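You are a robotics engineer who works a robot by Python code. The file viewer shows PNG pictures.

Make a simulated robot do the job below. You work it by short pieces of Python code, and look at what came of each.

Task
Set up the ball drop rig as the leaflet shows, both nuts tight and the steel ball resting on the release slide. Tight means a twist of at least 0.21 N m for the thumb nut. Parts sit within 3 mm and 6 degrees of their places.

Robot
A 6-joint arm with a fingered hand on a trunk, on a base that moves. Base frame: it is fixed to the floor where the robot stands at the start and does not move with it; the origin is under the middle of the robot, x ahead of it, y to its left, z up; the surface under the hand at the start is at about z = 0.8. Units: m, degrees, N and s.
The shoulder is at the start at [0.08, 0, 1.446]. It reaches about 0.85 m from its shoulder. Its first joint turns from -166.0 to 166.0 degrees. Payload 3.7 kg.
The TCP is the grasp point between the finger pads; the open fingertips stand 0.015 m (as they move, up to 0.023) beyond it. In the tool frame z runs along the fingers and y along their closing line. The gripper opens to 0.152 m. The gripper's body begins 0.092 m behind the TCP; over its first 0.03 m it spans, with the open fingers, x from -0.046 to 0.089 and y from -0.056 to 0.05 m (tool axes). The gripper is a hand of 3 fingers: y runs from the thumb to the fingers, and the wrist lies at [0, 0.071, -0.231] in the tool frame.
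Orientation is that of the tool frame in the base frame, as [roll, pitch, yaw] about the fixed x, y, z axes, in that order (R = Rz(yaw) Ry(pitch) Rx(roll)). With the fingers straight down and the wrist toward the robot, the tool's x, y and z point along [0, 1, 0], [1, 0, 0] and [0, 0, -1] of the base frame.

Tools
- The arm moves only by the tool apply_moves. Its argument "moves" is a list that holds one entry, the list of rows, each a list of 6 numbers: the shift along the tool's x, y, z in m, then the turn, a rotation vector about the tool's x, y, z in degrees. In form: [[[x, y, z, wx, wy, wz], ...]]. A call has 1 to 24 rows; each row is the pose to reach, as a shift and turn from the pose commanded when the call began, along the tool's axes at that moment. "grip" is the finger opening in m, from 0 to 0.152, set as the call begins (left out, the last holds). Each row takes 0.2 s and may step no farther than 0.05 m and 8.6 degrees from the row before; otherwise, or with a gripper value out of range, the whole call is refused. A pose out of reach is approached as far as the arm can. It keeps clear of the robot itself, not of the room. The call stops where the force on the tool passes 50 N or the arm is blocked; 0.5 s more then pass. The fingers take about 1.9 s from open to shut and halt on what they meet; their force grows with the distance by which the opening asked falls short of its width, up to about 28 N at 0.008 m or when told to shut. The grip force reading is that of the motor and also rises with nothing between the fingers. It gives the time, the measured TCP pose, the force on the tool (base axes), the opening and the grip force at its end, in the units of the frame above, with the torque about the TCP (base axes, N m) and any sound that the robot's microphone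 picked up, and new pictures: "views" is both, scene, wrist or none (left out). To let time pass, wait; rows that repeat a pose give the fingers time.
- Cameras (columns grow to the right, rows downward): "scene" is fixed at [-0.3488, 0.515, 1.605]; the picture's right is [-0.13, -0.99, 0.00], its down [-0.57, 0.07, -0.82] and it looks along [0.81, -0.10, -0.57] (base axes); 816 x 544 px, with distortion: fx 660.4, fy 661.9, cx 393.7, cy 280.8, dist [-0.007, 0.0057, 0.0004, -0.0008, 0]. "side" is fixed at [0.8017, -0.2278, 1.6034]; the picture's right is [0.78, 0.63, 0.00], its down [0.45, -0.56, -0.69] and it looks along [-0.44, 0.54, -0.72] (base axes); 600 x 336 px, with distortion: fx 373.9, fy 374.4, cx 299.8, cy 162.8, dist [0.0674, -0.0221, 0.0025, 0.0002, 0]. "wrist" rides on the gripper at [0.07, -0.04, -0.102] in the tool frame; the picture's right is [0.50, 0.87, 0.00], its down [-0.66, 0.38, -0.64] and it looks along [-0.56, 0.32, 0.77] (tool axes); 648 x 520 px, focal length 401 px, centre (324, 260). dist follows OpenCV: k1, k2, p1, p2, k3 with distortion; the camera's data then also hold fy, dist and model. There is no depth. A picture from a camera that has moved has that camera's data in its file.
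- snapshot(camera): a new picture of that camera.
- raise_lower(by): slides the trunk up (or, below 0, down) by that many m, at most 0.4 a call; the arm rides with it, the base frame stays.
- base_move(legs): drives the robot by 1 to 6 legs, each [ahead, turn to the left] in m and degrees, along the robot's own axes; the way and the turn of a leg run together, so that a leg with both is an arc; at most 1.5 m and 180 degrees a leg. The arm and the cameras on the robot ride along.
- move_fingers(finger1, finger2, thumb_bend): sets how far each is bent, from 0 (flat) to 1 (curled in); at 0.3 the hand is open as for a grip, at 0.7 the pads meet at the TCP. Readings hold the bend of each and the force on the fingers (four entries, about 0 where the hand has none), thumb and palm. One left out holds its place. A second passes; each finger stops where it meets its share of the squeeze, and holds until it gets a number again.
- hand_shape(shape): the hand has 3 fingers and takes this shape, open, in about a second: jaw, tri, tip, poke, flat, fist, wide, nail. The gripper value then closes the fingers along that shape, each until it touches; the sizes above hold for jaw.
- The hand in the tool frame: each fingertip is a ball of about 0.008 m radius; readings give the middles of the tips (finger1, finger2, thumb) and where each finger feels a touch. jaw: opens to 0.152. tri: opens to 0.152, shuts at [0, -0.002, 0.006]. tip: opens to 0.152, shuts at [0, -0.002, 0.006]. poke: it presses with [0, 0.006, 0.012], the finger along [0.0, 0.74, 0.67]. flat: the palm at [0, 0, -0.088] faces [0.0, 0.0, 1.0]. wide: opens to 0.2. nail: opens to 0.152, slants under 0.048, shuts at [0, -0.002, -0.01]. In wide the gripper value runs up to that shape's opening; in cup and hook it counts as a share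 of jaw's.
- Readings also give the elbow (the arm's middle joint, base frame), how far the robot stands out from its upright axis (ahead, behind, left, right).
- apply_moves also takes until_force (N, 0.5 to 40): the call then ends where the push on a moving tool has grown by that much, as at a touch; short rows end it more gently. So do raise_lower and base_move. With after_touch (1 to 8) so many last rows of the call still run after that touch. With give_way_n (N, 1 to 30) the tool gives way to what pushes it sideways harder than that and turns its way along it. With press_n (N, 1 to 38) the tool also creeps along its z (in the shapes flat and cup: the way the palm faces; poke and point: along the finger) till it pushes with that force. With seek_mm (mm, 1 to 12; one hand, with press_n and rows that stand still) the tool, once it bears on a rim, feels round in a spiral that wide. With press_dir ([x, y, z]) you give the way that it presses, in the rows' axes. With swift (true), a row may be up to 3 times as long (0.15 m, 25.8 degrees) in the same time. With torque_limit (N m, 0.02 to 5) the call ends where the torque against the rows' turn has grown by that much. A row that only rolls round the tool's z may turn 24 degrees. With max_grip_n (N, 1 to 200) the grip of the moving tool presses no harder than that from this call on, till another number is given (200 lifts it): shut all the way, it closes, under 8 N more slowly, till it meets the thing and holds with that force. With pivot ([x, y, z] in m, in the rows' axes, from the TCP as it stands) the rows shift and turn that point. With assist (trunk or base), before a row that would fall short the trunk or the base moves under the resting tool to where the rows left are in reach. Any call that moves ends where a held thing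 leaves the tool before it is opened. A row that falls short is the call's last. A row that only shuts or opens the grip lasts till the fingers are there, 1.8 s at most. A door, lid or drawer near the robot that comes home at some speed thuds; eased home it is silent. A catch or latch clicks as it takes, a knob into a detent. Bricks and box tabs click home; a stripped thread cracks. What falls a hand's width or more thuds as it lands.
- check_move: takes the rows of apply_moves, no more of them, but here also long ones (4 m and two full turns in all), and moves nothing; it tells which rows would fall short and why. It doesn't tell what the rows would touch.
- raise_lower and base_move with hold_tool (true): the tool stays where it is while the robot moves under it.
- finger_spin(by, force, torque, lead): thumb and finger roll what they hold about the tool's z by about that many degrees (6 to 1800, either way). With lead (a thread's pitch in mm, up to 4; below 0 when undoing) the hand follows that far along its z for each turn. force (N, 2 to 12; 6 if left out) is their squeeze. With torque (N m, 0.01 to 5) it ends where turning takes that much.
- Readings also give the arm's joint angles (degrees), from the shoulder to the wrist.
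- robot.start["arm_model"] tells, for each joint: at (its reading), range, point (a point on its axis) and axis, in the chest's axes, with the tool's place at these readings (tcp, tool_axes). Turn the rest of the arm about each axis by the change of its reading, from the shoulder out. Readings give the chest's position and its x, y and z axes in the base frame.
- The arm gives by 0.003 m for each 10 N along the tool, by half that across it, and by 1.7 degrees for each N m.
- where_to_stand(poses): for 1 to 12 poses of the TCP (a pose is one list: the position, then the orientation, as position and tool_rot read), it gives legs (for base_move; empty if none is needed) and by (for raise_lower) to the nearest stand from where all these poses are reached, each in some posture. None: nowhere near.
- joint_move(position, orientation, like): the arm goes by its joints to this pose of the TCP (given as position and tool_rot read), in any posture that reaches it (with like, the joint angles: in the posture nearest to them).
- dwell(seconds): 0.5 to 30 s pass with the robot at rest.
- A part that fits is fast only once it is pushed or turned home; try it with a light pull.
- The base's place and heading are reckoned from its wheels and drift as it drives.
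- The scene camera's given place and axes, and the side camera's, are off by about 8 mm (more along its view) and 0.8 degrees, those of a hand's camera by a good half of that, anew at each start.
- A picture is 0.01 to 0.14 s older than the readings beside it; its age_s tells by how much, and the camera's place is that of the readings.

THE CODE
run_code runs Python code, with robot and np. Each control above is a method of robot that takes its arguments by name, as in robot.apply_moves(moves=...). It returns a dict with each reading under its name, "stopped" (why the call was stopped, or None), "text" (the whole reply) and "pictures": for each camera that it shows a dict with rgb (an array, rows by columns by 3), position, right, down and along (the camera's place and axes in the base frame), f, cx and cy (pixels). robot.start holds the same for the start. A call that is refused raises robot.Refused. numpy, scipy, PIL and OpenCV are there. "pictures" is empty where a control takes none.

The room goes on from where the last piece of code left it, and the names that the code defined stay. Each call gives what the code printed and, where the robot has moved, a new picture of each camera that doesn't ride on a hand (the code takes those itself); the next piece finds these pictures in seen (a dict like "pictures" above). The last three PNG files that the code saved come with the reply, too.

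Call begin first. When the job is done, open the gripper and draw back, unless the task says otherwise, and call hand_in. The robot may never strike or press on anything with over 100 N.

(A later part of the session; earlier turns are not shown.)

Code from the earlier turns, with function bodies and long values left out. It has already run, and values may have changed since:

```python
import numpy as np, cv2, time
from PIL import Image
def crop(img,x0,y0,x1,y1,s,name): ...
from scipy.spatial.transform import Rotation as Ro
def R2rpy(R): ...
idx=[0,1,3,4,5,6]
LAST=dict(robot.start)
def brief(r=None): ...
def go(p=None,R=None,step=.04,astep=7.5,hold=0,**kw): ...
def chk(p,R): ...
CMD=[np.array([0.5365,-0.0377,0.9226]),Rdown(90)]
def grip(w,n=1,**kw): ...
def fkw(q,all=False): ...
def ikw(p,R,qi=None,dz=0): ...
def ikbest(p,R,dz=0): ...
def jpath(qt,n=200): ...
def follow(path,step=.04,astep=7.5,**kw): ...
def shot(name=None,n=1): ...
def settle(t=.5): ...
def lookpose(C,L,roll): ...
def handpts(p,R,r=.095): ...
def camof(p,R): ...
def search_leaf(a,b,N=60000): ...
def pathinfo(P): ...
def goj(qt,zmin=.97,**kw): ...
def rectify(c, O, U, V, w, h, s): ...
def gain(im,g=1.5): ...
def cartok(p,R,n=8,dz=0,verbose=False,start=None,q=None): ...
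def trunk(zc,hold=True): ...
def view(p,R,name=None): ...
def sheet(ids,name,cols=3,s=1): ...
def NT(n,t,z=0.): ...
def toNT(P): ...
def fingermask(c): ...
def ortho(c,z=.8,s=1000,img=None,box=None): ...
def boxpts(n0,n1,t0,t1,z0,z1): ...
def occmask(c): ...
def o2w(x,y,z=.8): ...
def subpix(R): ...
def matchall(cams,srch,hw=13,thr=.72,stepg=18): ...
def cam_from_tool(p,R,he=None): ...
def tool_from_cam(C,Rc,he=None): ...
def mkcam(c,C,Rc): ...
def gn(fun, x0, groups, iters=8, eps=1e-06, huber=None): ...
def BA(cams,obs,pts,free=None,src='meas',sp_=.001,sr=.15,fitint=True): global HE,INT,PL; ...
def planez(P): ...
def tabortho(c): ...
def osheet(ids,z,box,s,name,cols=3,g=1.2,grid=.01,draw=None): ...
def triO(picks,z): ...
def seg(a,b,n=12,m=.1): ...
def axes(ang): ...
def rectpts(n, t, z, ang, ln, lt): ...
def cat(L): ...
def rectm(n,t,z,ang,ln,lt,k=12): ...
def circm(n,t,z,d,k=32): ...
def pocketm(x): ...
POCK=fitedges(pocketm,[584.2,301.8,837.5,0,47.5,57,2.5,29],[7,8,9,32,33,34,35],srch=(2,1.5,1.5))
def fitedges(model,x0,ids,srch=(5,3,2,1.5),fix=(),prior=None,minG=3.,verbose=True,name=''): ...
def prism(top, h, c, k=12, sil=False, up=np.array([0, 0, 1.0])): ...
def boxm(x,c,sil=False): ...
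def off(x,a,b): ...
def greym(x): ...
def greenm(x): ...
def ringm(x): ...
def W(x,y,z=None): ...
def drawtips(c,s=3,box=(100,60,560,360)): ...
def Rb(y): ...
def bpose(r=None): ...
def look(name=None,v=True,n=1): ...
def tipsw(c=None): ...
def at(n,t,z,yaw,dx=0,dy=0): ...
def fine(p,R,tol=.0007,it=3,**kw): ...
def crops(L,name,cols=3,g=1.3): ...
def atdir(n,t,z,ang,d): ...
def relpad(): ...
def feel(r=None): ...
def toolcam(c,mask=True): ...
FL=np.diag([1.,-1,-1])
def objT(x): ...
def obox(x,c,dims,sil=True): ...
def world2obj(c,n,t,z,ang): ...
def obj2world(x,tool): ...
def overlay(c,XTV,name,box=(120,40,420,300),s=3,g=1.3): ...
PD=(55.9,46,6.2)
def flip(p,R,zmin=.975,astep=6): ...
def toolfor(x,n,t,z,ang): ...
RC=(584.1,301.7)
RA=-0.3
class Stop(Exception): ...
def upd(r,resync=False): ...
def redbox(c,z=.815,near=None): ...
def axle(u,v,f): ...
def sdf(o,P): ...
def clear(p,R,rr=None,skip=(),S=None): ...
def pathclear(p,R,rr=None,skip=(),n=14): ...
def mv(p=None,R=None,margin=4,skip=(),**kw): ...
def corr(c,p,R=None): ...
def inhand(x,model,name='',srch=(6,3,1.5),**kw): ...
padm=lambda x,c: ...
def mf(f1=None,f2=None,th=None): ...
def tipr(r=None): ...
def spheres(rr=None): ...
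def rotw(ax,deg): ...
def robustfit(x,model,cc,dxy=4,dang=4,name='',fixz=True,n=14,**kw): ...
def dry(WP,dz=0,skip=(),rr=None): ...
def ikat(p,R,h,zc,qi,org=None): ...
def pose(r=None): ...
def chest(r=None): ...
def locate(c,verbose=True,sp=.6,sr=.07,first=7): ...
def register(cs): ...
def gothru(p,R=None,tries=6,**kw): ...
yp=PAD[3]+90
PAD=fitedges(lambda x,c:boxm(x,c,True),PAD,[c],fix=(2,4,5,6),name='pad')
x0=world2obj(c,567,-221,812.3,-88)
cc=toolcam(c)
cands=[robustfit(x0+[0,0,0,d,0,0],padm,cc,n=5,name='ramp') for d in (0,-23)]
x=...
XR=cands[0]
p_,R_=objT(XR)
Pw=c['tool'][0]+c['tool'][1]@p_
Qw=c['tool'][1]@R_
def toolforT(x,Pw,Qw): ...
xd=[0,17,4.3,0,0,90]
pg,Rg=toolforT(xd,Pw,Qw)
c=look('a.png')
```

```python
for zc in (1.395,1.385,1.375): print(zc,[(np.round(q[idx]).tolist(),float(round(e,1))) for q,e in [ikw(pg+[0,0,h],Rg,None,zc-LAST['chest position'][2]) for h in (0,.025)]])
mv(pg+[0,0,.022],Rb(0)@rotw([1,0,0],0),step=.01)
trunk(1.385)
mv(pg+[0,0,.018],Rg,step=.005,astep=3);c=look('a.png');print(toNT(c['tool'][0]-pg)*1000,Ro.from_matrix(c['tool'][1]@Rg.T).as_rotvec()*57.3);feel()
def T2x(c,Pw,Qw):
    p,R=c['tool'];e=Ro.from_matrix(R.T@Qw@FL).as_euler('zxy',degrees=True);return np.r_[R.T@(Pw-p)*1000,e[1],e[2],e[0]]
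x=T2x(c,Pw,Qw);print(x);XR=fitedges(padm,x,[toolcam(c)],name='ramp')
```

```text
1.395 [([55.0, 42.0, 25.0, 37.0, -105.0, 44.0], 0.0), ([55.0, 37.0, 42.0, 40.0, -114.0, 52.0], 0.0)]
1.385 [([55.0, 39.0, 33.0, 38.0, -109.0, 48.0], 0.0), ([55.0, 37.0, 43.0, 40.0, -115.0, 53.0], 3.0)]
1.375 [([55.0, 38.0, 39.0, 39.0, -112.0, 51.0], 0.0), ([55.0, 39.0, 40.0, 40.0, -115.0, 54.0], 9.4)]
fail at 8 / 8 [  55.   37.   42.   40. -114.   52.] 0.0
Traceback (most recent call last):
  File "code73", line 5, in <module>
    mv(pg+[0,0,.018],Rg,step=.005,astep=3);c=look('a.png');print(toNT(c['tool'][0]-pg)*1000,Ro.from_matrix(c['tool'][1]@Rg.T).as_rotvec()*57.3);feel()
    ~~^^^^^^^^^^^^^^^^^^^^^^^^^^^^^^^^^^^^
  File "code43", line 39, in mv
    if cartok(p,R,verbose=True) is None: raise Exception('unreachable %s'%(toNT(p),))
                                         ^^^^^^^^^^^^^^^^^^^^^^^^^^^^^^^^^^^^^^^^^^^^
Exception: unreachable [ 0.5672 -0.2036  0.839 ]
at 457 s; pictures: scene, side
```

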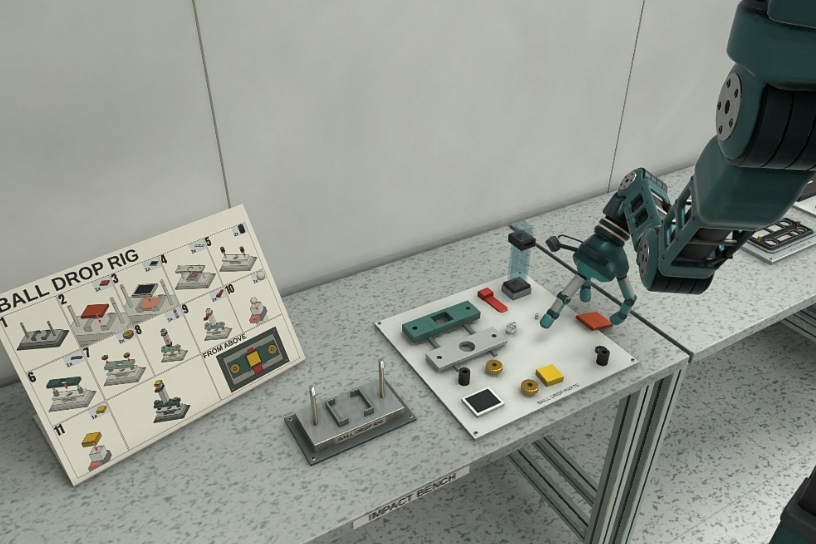

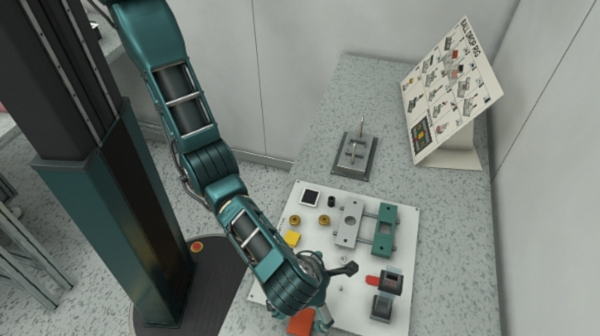

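```python
feel();print(LAST['joint angles'],LAST['chest position'],LAST['tool_rot'])
go(pg+[0,0,.012],Rg,step=.005,astep=3);c=look('a.png');print(toNT(c['tool'][0]-pg)*1000,Ro.from_matrix(c['tool'][1]@Rg.T).as_rotvec()*57.3);feel();print(LAST['joint angles'])
def T2x(c,Pw,Qw):
    p,R=c['tool'];e=Ro.from_matrix(R.T@Qw@FL).as_euler('zxy',degrees=True);return np.r_[R.T@(Pw-p)*1000,e[1],e[2],e[0]]
x=T2x(c,Pw,Qw);print(x);XR=fitedges(padm,x,[toolcam(c)],name='ramp')
```

```text
t 456.6 bp [ 568.4 -203.9  842.7] -0.2 F [-0.4, 0.0, 0.0] T [0.0, 0.0, 0.0] open 0.1257 gf 0.0 ff [0.0, 0.1, 0.1, 0.0] 
   tips [[38.7, 22.4, 5.2], [-38.3, 22.3, 6.2], [0.1, -112.8, -10.4]] touch None  
[50.9, 27.4, 0.0, 64.4, 33.7, -114.6, 60.3] [0.1291, 0.0369, 1.388] [179.7, 0.1, 22.5]
id 120 n 67 px 0.094 true-meas [ 0.26  0.83 -0.27 -0.13 -0.1  -0.03] true-cmd [-1.1 -0.5  0.9]
[-1.2052 -0.0346 12.8543] [ 0.2122 -0.1571  0.2129]
t 458.5 bp [ 565.5 -204.3  834.1] 0.3 F [-0.15, 0.16, 0.26] T [-0.01, 0.02, -0.02] open 0.1257 gf 0.0 ff [0.0, 0.0, 0.1, 0.1] 
   tips [[38.7, 22.4, 5.2], [-38.3, 22.3, 6.2], [0.1, -112.8, -10.4]] touch None  
[55.6, 37.3, 0.0, 39.3, 39.1, -112.5, 50.4]
[ 1.0405 19.7523 16.8249 -0.1356 -0.1763 90.2562]
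ramp [ 1.14 19.41 16.34  0.05 -0.08 90.1 ] n [74] med px 0.07
at 459 s; pictures: scene, side, a.png
```

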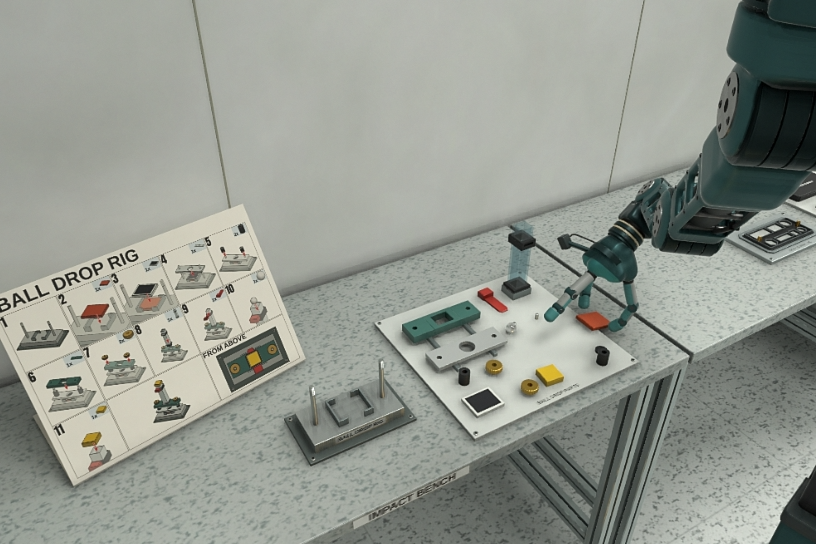

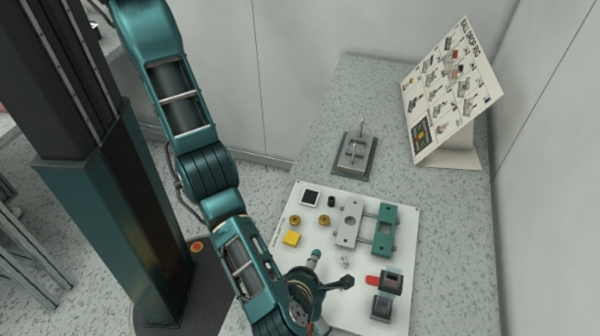

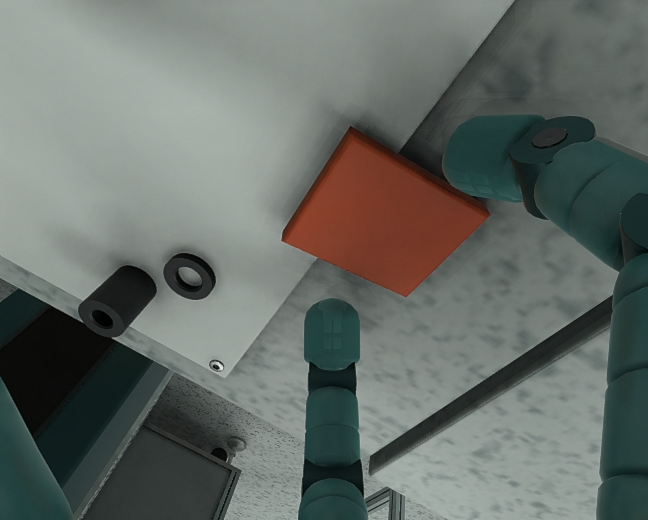

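```python
def rel(d,**kw): return go(CMD[0]+CMD[1]@np.array(d,float)/1000,**kw)
rel(XR[:3]-[0,17,4.8],step=.003,max_grip_n=10);feel();XP=inhand(np.array([0,17,4.8,0,0,90.]),padm,'low')
for k in range(3):
    mf(.60+.003*k,.60+.003*k,None);settle(.5);feel()
    tc_=LAST.get('touch') or [None]*3
    if min(LAST['finger forces'][:2])>2 and tc_[0] and tc_[1] and max(tc_[1][2],tc_[0][2])<.012: break
XP=inhand(XP,padm,'closed')
r=go(CMD[0]+[0,0,.005],step=.0015);settle();feel();XP=inhand(XP,padm,'lifted');overlay(inhand.cc,padm(XP,inhand.cc),'a.png')
```

```text
t 459.9 bp [ 567.4 -201.8  822.6] 0.3 F [0.3, 0.5, 0.9] T [-0.01, 0.01, -0.02] open 0.1264 gf 0.0 ff [0.0, 0.1, 0.0, 0.0] 
   tips [[38.7, 22.4, 5.2], [-38.3, 22.3, 6.2], [0.4, -113.6, -10.5]] touch None  
low [ 0.13 17.52  5.49  0.1   0.07 90.08] n [80] med px 0.08
t 461.5 bp [ 567.5 -202.3  822.7] 0.3 F [0.31, -0.48, 0.5] T [-0.05, 0.01, 0.01] open 0.1212 gf 3.5 ff [3.0, 3.0, 0.0, 0.0] 
   tips [[30.4, 16.9, 7.0], [-30.4, 16.5, 6.8], [-0.1, -114.8, -12.0]] touch [[0.0235, 0.0175, 0.0073], [-0.0229, 0.017, 0.0065], None]  
closed [-0.13 16.8   5.93 -0.12  0.06 90.1 ] n [59] med px 0.04
t 463.0 bp [ 568.  -203.3  825.9] 0.3 F [0.35, 0.0, -0.15] T [0.02, -0.02, -0.01] open 0.1214 gf 3.0 ff [3.1, 3.0, 0.1, 0.0] 
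   tips [[29.4, 16.7, 7.2], [-30.4, 16.5, 6.8], [-0.1, -114.8, -12.0]] touch [[0.0229, 0.0168, 0.007], [-0.0228, 0.0171, 0.0072], None]  
lifted [ 0.09 16.59  5.94 -0.22 -0.15 90.18] n [59] med px 0.05
at 463 s; pictures: scene, side, a.png
```

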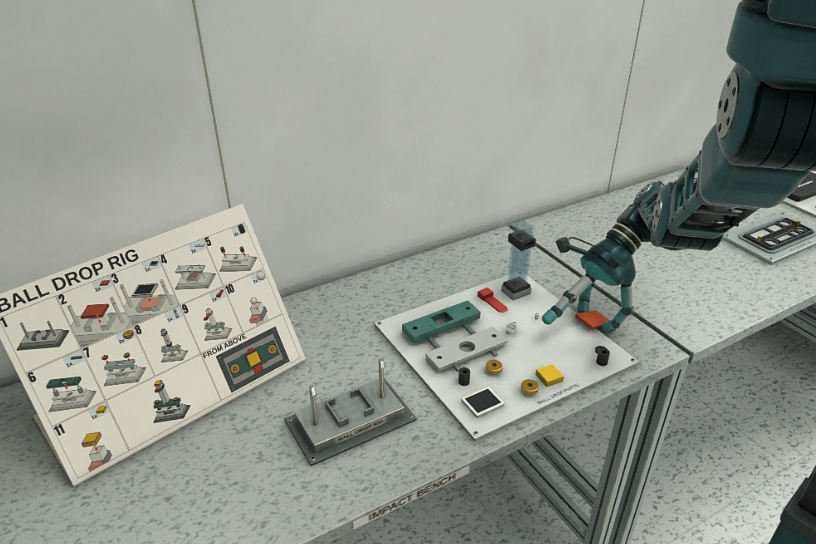

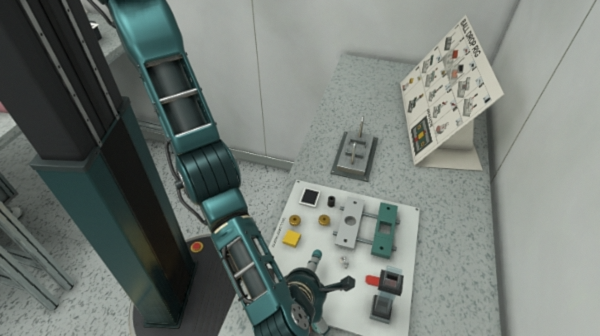

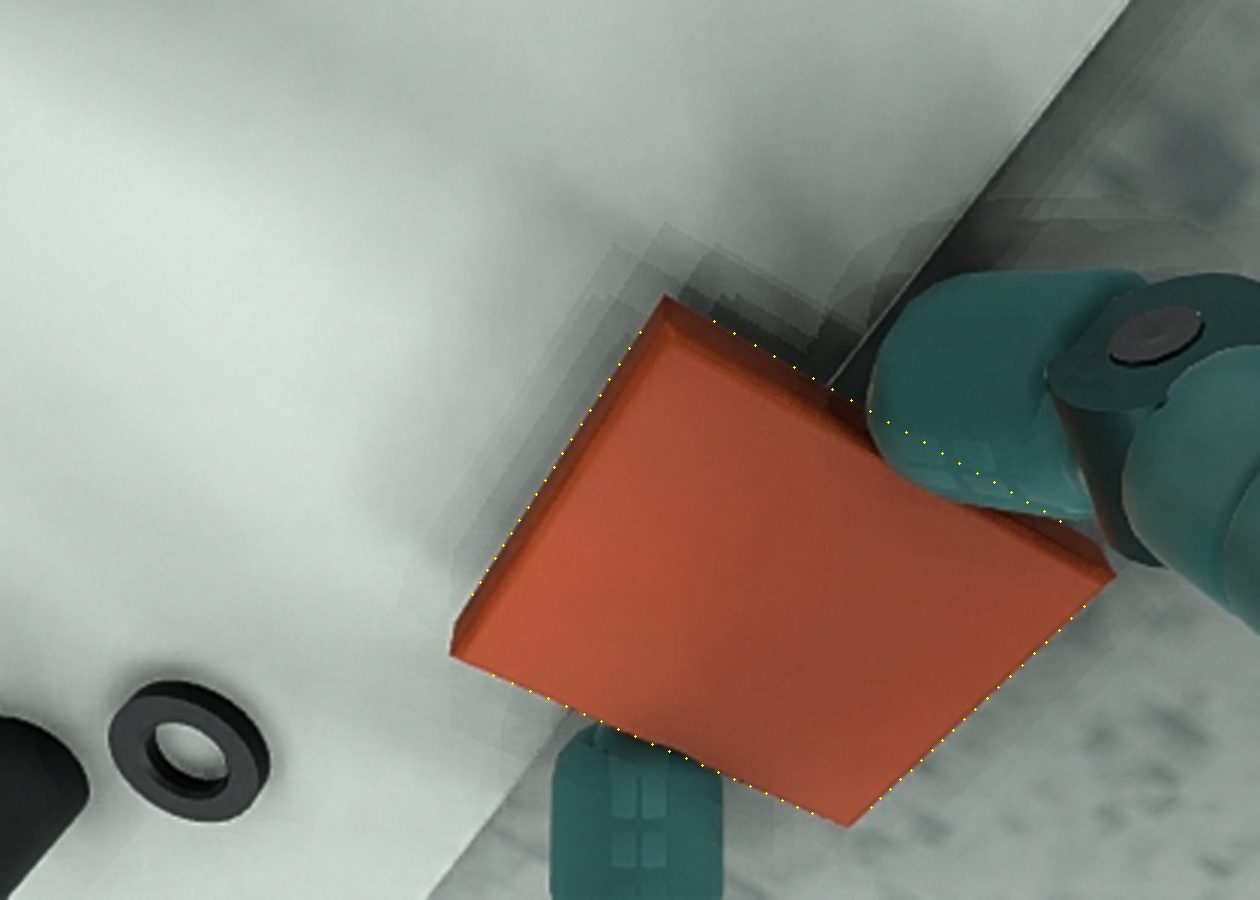

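```python
go(CMD[0]+[0,0,-.005],step=.0015);feel()
mf(.535,.535,None);settle(.3);XP=inhand(XP,padm,'open')
rel(XP[:3]-[0,17,3.2],step=.0012,max_grip_n=14);feel();XP=inhand(np.array([0,17,3.5,0,0,90.]),padm,'low')
for k in range(3):
    mf(.61+.003*k,.61+.003*k,None);settle(.5);feel()
    tc_=LAST.get('touch') or [None]*3
    if min(LAST['finger forces'][:2])>2 and tc_[0] and tc_[1] and max(tc_[1][2],tc_[0][2])<.012: break
XP=inhand(XP,padm,'closed')
r=go(CMD[0]+[0,0,.006],step=.0015);settle();feel();XP=inhand(XP,padm,'lifted');overlay(inhand.cc,padm(XP,inhand.cc),'a.png')
```

```text
t 464.1 bp [ 568.6 -203.1  822.8] 0.3 F [-0.3, -0.1, 0.5] T [-0.03, 0.0, -0.01] open 0.1214 gf 3.3 ff [3.0, 3.2, 0.0, 0.0] 
   tips [[29.4, 16.7, 7.2], [-30.4, 16.5, 6.8], [-0.1, -114.8, -12.0]] touch [[0.023, 0.0168, 0.0064], [-0.0228, 0.0172, 0.0072], None]  
Traceback (most recent call last):
  File "code76", line 3, in <module>
    mf(.535,.535,None);settle(.3);XP=inhand(XP,padm,'open')
                       ~~~~~~^^^^
  File "code11", line 18, in settle
    def settle(t=.5): return upd(robot.dwell(seconds=t))
                                 ~~~~~~~~~~~^^^^^^^^^^^
Refused: 0.3 is not a number from 0.5 to 30
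at 465 s; pictures: scene, side
```

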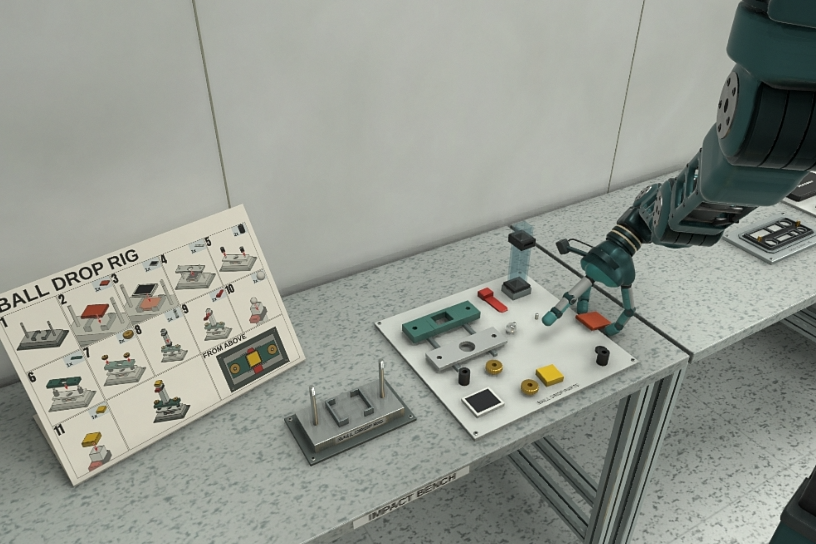

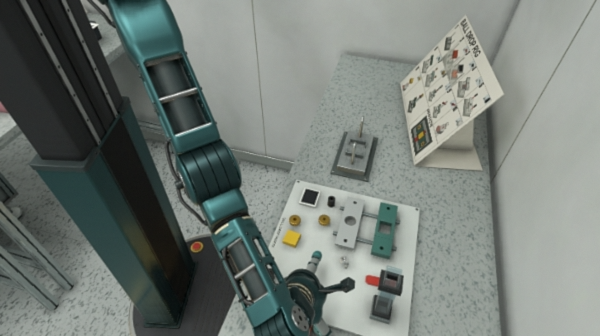

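```python
settle();XP=inhand(XP,padm,'open')
rel(XP[:3]-[0,17,3.2],step=.0012,max_grip_n=14);feel();XP=inhand(np.array([0,17,3.5,0,0,90.]),padm,'low')
for k in range(3):
    mf(.61+.003*k,.61+.003*k,None);settle(.5);feel()
    tc_=LAST.get('touch') or [None]*3
    if min(LAST['finger forces'][:2])>2 and tc_[0] and tc_[1] and max(tc_[1][2],tc_[0][2])<.012: break
XP=inhand(XP,padm,'closed')
r=go(CMD[0]+[0,0,.006],step=.0015);settle();feel();XP=inhand(XP,padm,'lifted');overlay(inhand.cc,padm(XP,inhand.cc),'a.png')
```

```text
open [ 0.11 17.09  5.39  0.27  0.03 90.15] n [74] med px 0.07
t 466.3 bp [ 567.5 -202.8  820.3] 0.3 F [-0.2, -0.4, 2.1] T [-0.08, 0.01, -0.01] open 0.1252 gf 1.3 ff [0.6, 1.7, 0.0, 0.0] 
   tips [[34.8, 20.3, 6.1], [-35.6, 20.3, 5.7], [0.1, -113.5, -10.4]] touch [[0.0329, 0.0246, 0.0162], [-0.0333, 0.0246, 0.0161], None]  
low [ 0.25 16.51  4.05  0.31 -0.06 90.16] n [74] med px 0.08
t 467.7 bp [ 566.6 -202.5  821.6] 0.3 F [-0.59, -0.1, 4.64] T [-0.12, 0.0, 0.03] open 0.1217 gf 2.6 ff [1.9, 3.1, 0.1, 0.0] 
   tips [[31.0, 18.0, 8.1], [-31.5, 18.4, 7.8], [0.1, -113.5, -10.4]] touch [[0.0276, 0.0217, 0.0175], [-0.0287, 0.0219, 0.0175], None]  
t 469.1 bp [ 566.7 -202.5  821.2] 0.3 F [0.08, -0.55, 3.39] T [-0.09, 0.01, -0.03] open 0.1204 gf 5.9 ff [5.3, 6.5, 0.1, 0.0] 
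   tips [[29.4, 16.7, 7.7], [-29.0, 17.2, 6.5], [0.1, -113.5, -10.4]] touch [[0.0235, 0.0177, 0.0097], [-0.0234, 0.0175, 0.0106], None]  
closed [ 0.1  15.53  4.68  0.51  0.07 90.26] n [59] med px 0.06
t 470.7 bp [ 567.8 -201.7  825.5] 0.3 F [0.23, -0.18, -0.61] T [0.02, -0.02, 0.01] open 0.1205 gf 3.6 ff [3.8, 3.9, 0.0, 0.0] 
   tips [[29.4, 16.7, 7.7], [-29.0, 17.2, 6.5], [0.1, -113.5, -10.4]] touch [[0.0227, 0.0158, 0.008], [-0.0229, 0.0169, 0.0069], None]  
lifted [ 0.29 15.5   4.84  0.16 -0.23 90.41] n [59] med px 0.06
at 471 s; pictures: scene, side, a.png
```

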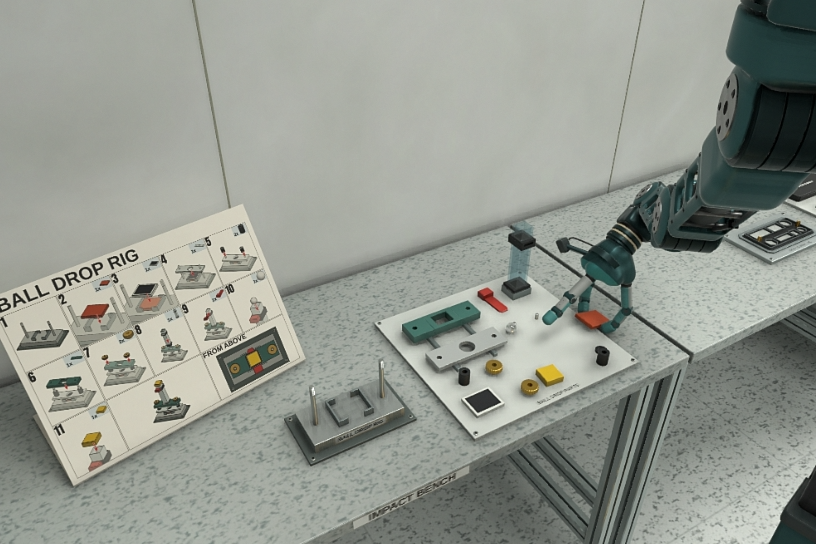

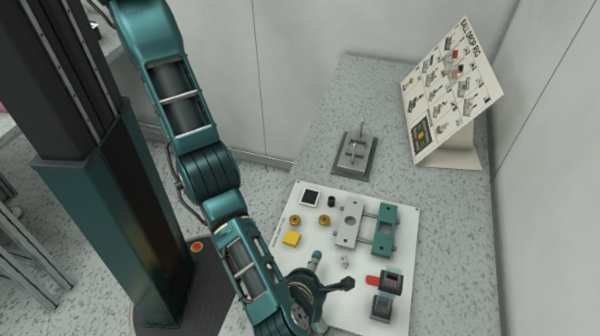

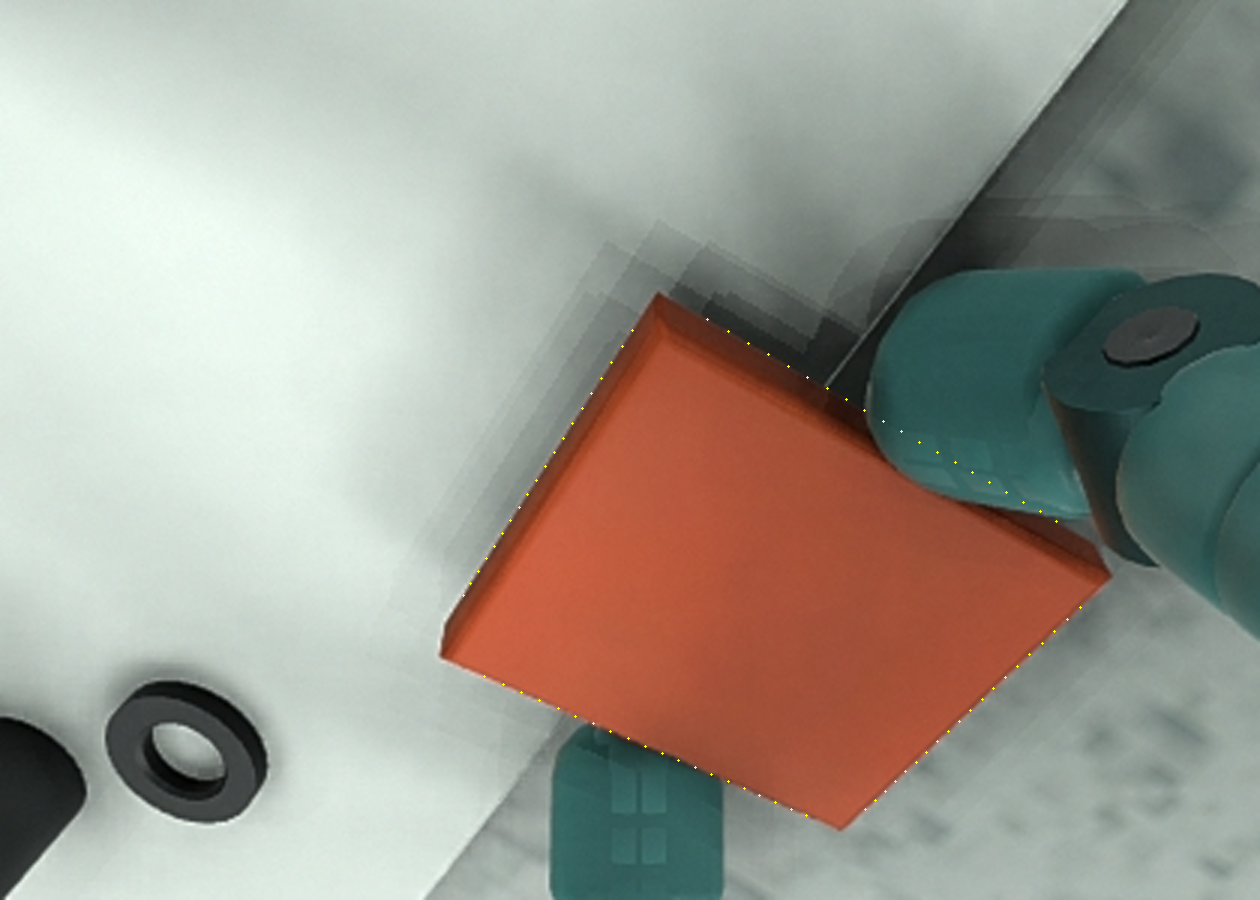

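```python
pt,Rt=toolfor(XP,*RC,870,RA-90)
WP=[(W(567,-200,845),Rb(-12)@rotw([1,0,0],4)),(W(560,-170,872),Rb(-22)),(W(535,-40,875),Rb(-15)),(W(505,130,878),Rb(0)),(W(500,317,880),Rt),(pt,Rt)]
WP[0]=(WP[0][0],rotw([0,0,1],-12)@CMD[1])
print(toNT(pt),R2rpy(Rt));dry(WP)
for p,R in WP:
    mv(p,R,step=.012,astep=2.5);XP=inhand(XP,padm,str(LAST['finger forces'][:2]))
c=look('a.png');print(obj2world(XP,c['tool']))
```

```text
[0.5838 0.3172 0.8748] [179.8413  -0.2335  22.609 ]
[ 567. -200.  845.] [  57.   30.   56.   46. -112.   66.] [('ring', 40.3), ('head', 48.2), ('ball', 52.1)]
[ 560. -170.  872.] [  50.   18.   86.   41. -110.   88.] [('ring', 37.8), ('ball', 46.2), ('sp2', 47.8)]
[535. -40. 875.] [  33.    5.  104.   42. -108.   99.] [('sp2', 38.4), ('cap', 38.4), ('sp1', 44.7)]
[505. 130. 878.] [   2.    1.  110.   40. -100.  112.] [('sp1', 29.7), ('nut2', 36.5), ('nut1', 37.0)]
[500. 317. 880.] [-27.  14.  94.  30. -81. 132.] [('studR', 18.6), ('sp1', 35.7), ('block', 39.8)]
[584. 317. 875.] [-20.  26.  75.  33. -78. 122.] [('studL', 22.4), ('studR', 31.5), ('block', 34.1)]
[3.8, 3.8] [ 0.12 15.57  5.02  0.03 -0.06 90.33] n [59] med px 0.05
[3.8, 3.8] [ 0.15 15.58  5.03  0.16 -0.16 90.34] n [57] med px 0.04
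[3.8, 3.7] [ 0.1  15.59  5.16 -0.02 -0.11 90.32] n [59] med px 0.04
[3.8, 3.9] [ 0.18 15.55  5.06  0.07 -0.19 90.32] n [59] med px 0.05
[3.8, 3.7] [ 0.18 15.53  4.98  0.11 -0.22 90.35] n [58] med px 0.06
[3.8, 3.9] [ 0.14 15.53  5.06 -0.02  0.04 90.27] n [59] med px 0.06
id 134 n 174 px 0.039 true-meas [ 0.07 -0.81  0.12  0.   -0.11 -0.01] true-cmd [-2.3 -2.1  2.9]
[581.1144 300.6145 872.6173 -89.9664  -0.4363  -0.1394]
at 486 s; pictures: scene, side, a.png
```

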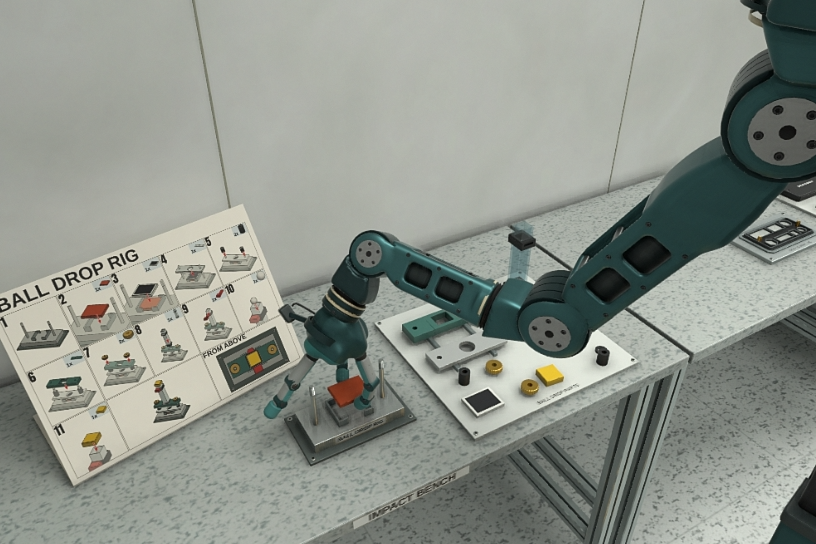

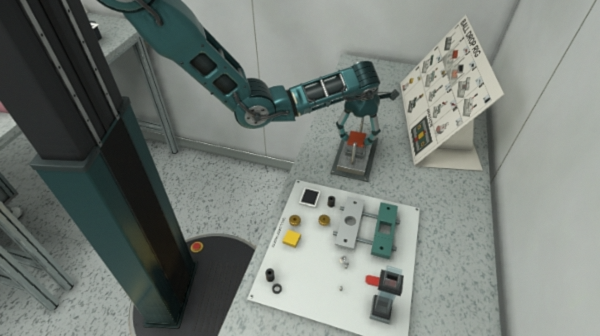

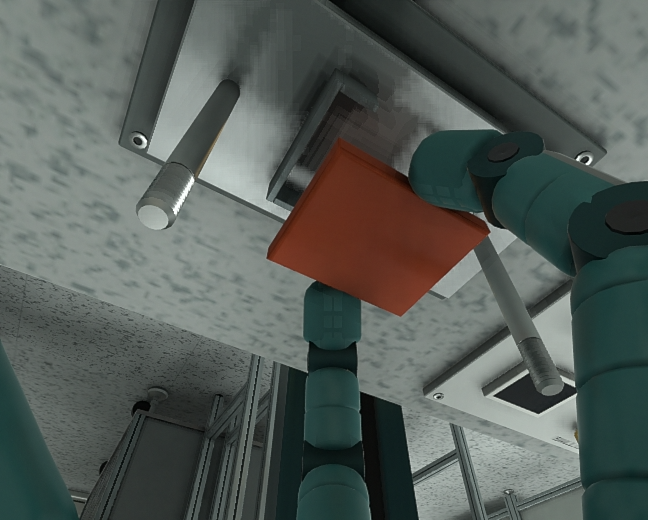

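```python
def servo(x,target,model=None,tol=.3,atol=.35,ztol=1.,it=8,bounce=(0,0,.003),fitkw={},v=True,step=.005):
    for k in range(it):
        c=look(v=False)
        if model is not None: x=fitedges(model,x,[toolcam(c)],verbose=False,srch=(3,1.5),**fitkw)
        o=obj2world(x,c['tool']);e=o[:4]-np.array(target);e[3]=(e[3]+180)%360-180
        if v: print(k,'err',np.round(e,2),'tilt',np.round(o[4:],2),'nm',c['nm'],'F',LAST['mean force'],LAST['finger forces'][:2]+LAST['finger forces'][4:5])
        if abs(e[:2]).max()<tol and abs(e[3])<atol and abs(e[2])<ztol and abs(o[4:]).max()<.7: break
        p,R=corr(c,*toolfor(x,*target))
        da=np.degrees(Ro.from_matrix(R@CMD[1].T).magnitude())
        if abs(e[3])<atol and abs(o[4:]).max()<.5:
            R=CMD[1].copy();p=CMD[0]-W(*e[:3])
        if np.linalg.norm(p-CMD[0])<.003:
            Rm=R if R is CMD[1] or da<.2 or da>1.5 else rotw(Ro.from_matrix(R@CMD[1].T).as_rotvec(),-1.0)@CMD[1]
            r=go(p+bounce,Rm if not np.allclose(R,CMD[1]) else R)
        r=go(p,R,step=step,until_force=4)
        if r['stopped']: print('touch');feel();break
    servo.c=c;return x,e
XP,e=servo(XP,(*RC,853,RA-90),padm,tol=.6,it=3)
XP,e=servo(XP,(*RC,846.7,RA-90),padm,tol=.22);c=servo.c
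overlay(c,[pocketm(POCK),circm(584.16,361.55,907.4,6.5)],'a.png',box=(60,0,520,400),s=3,g=1.6)
print(clear(*c['tool'],skip=('block',)),clear(c['tool'][0]-[0,0,.009],c['tool'][1],skip=('block',)))
```

```text
0 err [-3.16 -1.1  19.62  0.37] tilt [-0.46 -0.13] nm 176 F [-0.17, 0.16, -0.26] [3.8, 3.8, 0.1]
1 err [ 0.82  0.89 -0.2  -0.08] tilt [-0.33  0.04] nm 125 F [-0.11, 0.04, -0.4] [3.7, 3.8, 0.0]
code49:2: RuntimeWarning: invalid value encountered in divide
  def rotw(ax,deg): return Ro.from_rotvec(np.array(ax,float)/np.linalg.norm(ax)*np.radians(deg)).as_matrix()
2 err [-0.01 -0.08  1.83 -0.18] tilt [-0.12  0.32] nm 123 F [0.02, 0.35, -0.3] [3.8, 3.8, 0.0]
0 err [-0.85  0.6   6.   -0.08] tilt [-0.1   0.45] nm 122 F [-0.15, 0.31, -0.08] [3.7, 3.9, 0.0]
1 err [-0.15 -1.03 -0.02 -0.18] tilt [-0.12  0.29] nm 121 F [0.16, 0.06, -0.18] [3.8, 3.9, 0.0]
2 err [ 0.16  0.1  -0.23 -0.2 ] tilt [-0.2   0.26] nm 123 F [0.46, 0.21, 0.02] [3.9, 3.8, 0.1]
[('studL', 8.9), ('studR', 45.8), ('grey', 165.1), ('spec', 165.1)] [('studL', 3.6), ('studR', 38.5), ('spec', 162.7), ('grey', 163.1)]
at 495 s; pictures: scene, side, a.png
```

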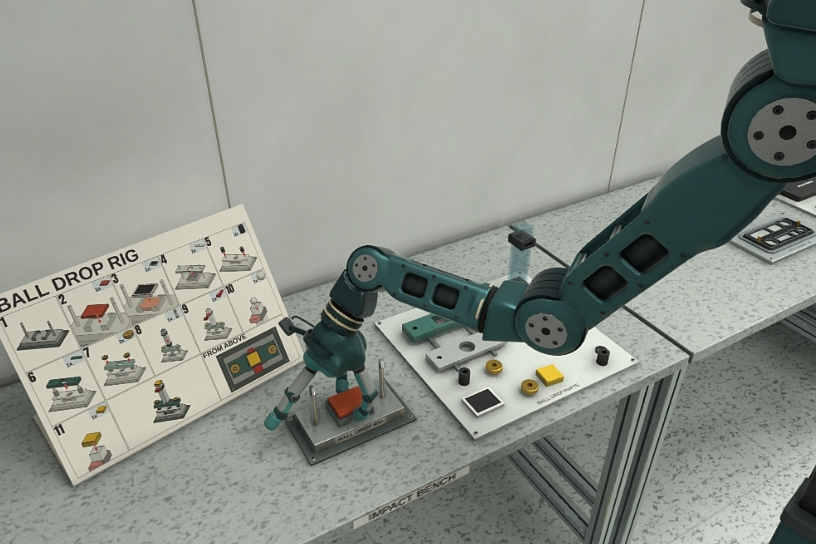

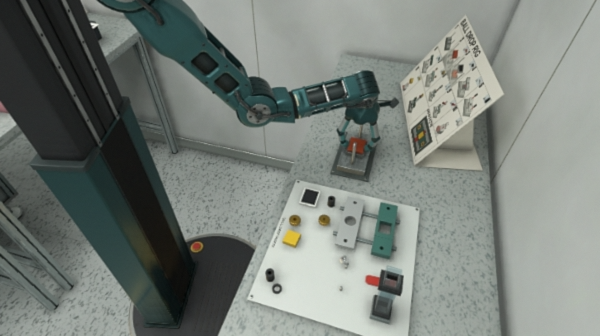

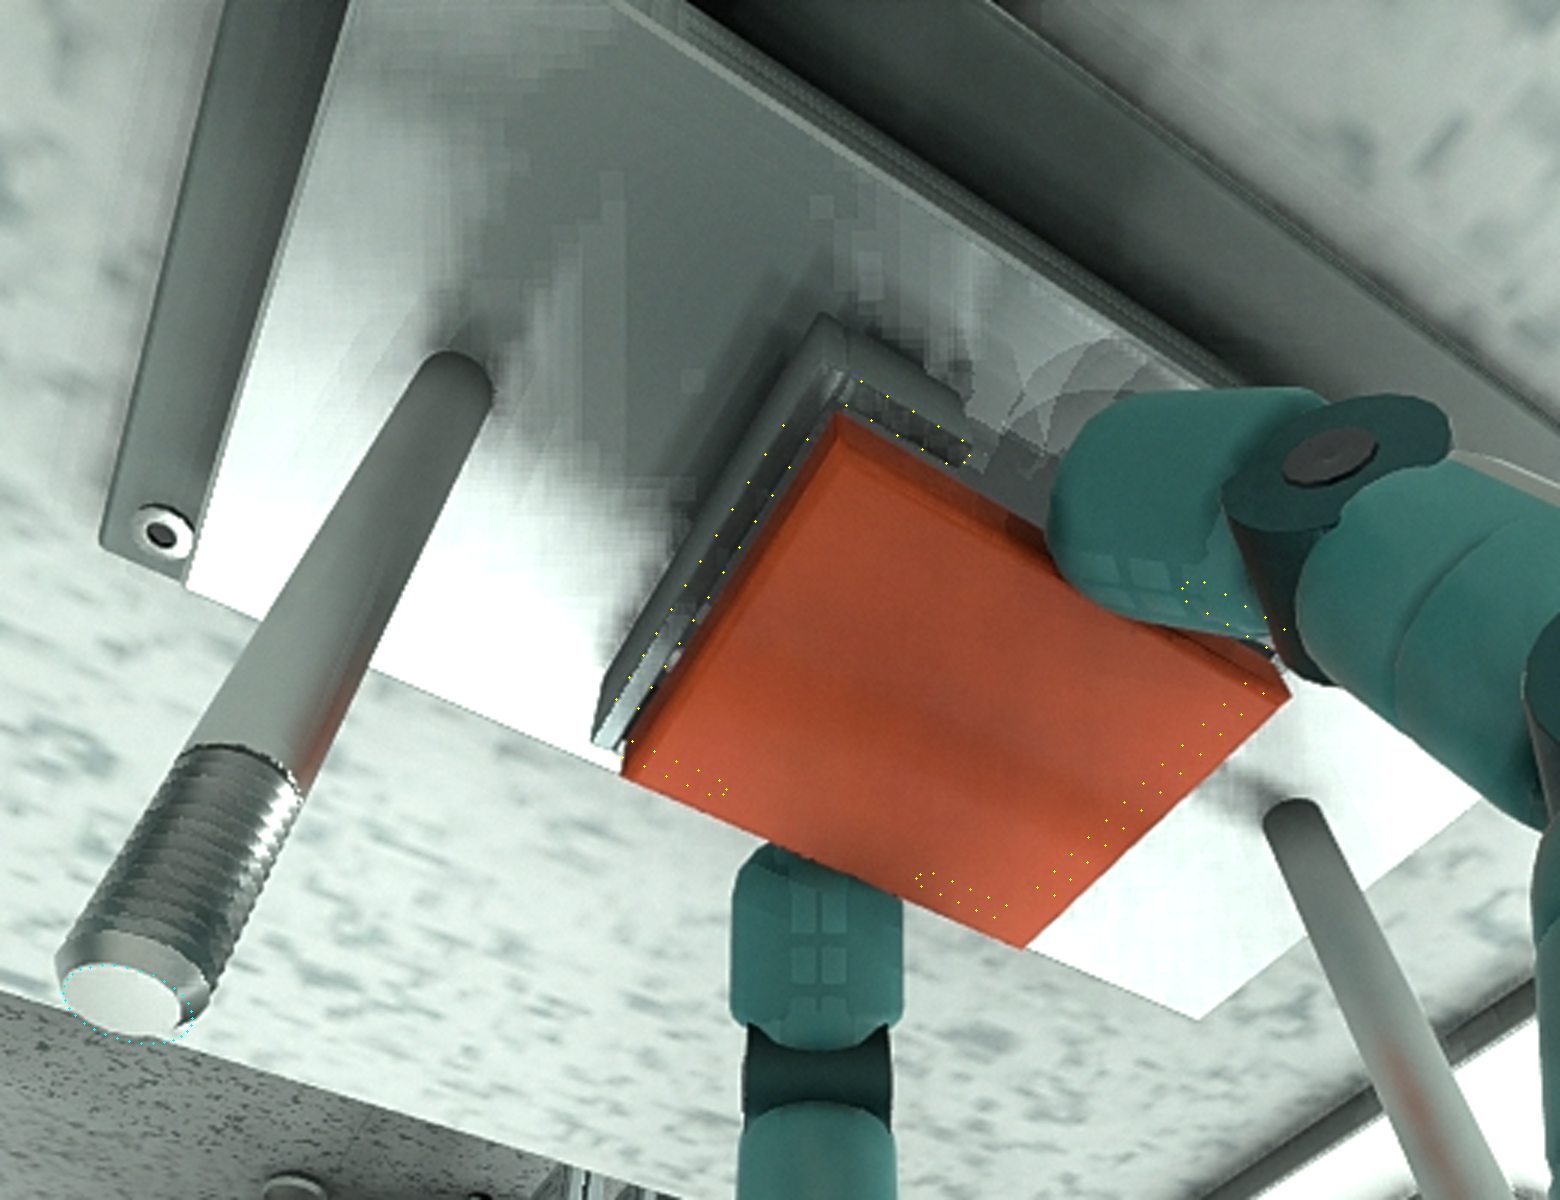

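```python
def rotw(ax,deg):
    ax=np.array(ax,float);n_=np.linalg.norm(ax)
    return np.eye(3) if n_<1e-9 else Ro.from_rotvec(ax/n_*np.radians(deg)).as_matrix()
def status(x,model,**kw):
    c=look(v=False);x=fitedges(model,x,[toolcam(c)],verbose=False,srch=(3,1.5),**kw);print('in hand',np.round(x,2),'world',np.round(obj2world(x,c['tool']),2),'nm',c['nm']);feel();status.c=c;return x
r=go(CMD[0]+[0,0,-.004],step=.002,until_force=2);print(r['stopped']);XP=status(XP,padm)
o=obj2world(XP,status.c['tool'])
if not r['stopped'] and o[2]<843.5:
    r=go(CMD[0]+[0,0,-.0045],step=.0015,until_force=2);print(r['stopped']);XP=status(XP,padm)
Image.fromarray(status.c['rgb']).save('a.png')
```

```text
None
in hand [ 0.69 15.66  3.51  0.62  1.62 89.1 ] world [585.22 302.21 843.42 -89.25  -1.73  -0.33] nm 97
t 495.8 bp [584.1 318.7 847.1] -0.2 F [-0.26, -0.95, -0.25] T [-0.01, 0.01, -0.01] open 0.1206 gf 3.7 ff [3.5, 3.8, 0.1, 0.0] 
   tips [[29.4, 16.7, 7.7], [-29.0, 17.0, 8.5], [0.1, -113.5, -10.4]] touch [[0.0225, 0.0166, 0.0082], [-0.0225, 0.0167, 0.0082], None]  
stopped in row 3: the force on the tool changed by as much as was asked; the commanded pose now lies on the row's line, as far along as the tool got
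in hand [ 0.36 16.81  4.43  0.03  0.6  89.31] world [584.91 300.88 838.27 -89.47  -0.75   0.27] nm 101
t 497.8 bp [584.9 318.5 842.2] -0.2 F [-0.34, 0.35, 0.0] T [0.02, -0.05, -0.01] open 0.1205 gf 4.2 ff [4.3, 4.2, 0.0, 0.0] 
   tips [[29.4, 16.7, 7.7], [-29.0, 17.0, 8.5], [0.1, -113.5, -10.4]] touch [[0.0239, 0.0171, 0.0089], [-0.0231, 0.017, 0.0068], None]
at 498 s; pictures: scene, side, a.png
```

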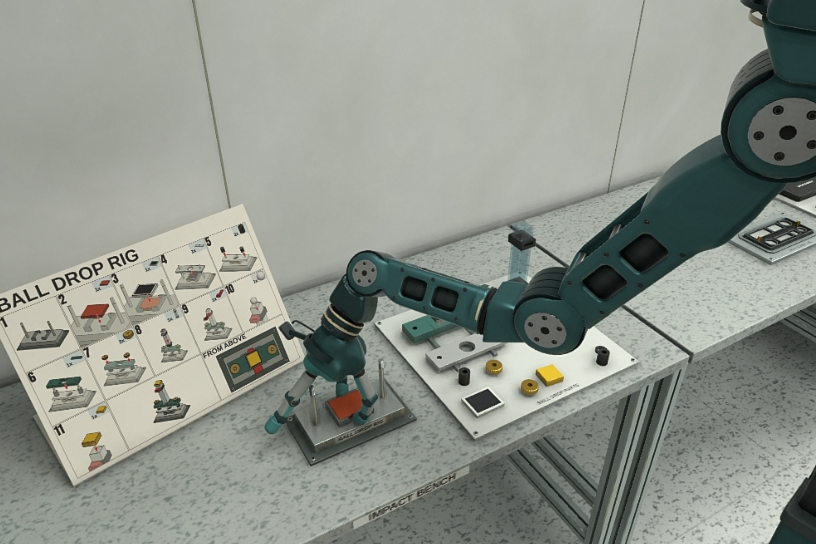

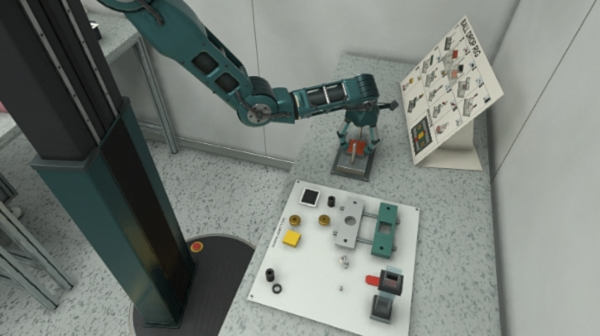

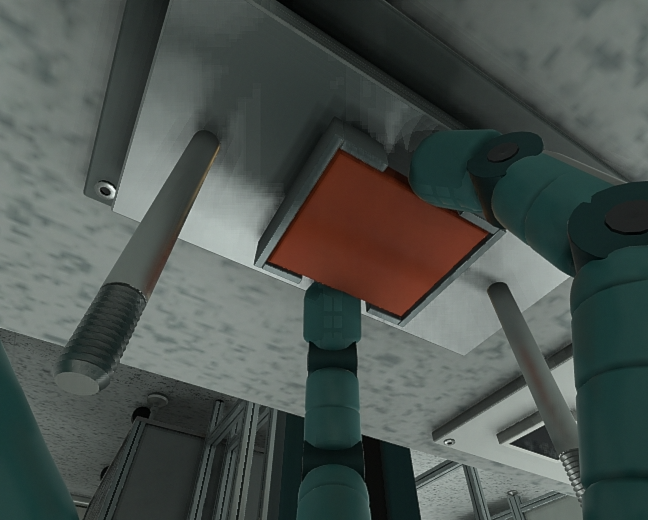

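```python
go(CMD[0]+[0,0,.001]);mf(.535,.535,None);settle();feel()
go(CMD[0]+[0,0,.03],step=.005);c1=look('a.png')
mv(W(575,305,935),Rb(10),step=.015);c2=look()
crop(gain(c2['rgb']),150,0,500,250,4,'b.png')
def topm(x): return cat([seg(*[rectpts(*x[:6])[i] for i in (j,j+1)]) for j in range(4)])
x=fitedges(topm,[*RC,831.3,RA,46,56],[c1,c2],srch=(3,1.5),fix=(4,5),name='pad in pocket')
```

```text
t 499.8 bp [584.9 318.4 842.1] -0.2 F [-0.04, 0.4, 0.09] T [-0.01, 0.01, 0.0] open 0.1244 gf 0.3 ff [0.0, 0.2, 0.1, 0.0] 
   tips [[33.7, 19.9, 6.8], [-33.6, 20.3, 6.5], [0.1, -113.5, -10.4]] touch None  
id 143 n 126 px 0.033 true-meas [-0.59 -1.17  0.84  0.08  0.16 -0.02] true-cmd [ 0.4 -1.8  0.9]
id 144 n 130 px 0.033 true-meas [-0.52 -0.4  -0.76  0.03 -0.03  0.03] true-cmd [-1.   0.1  1.3]
pad in pocket [584.28 301.4  832.05  -0.47  46.    56.  ] n [43, 46] med px 0.29
at 504 s; pictures: scene, side, a.png, b.png
```

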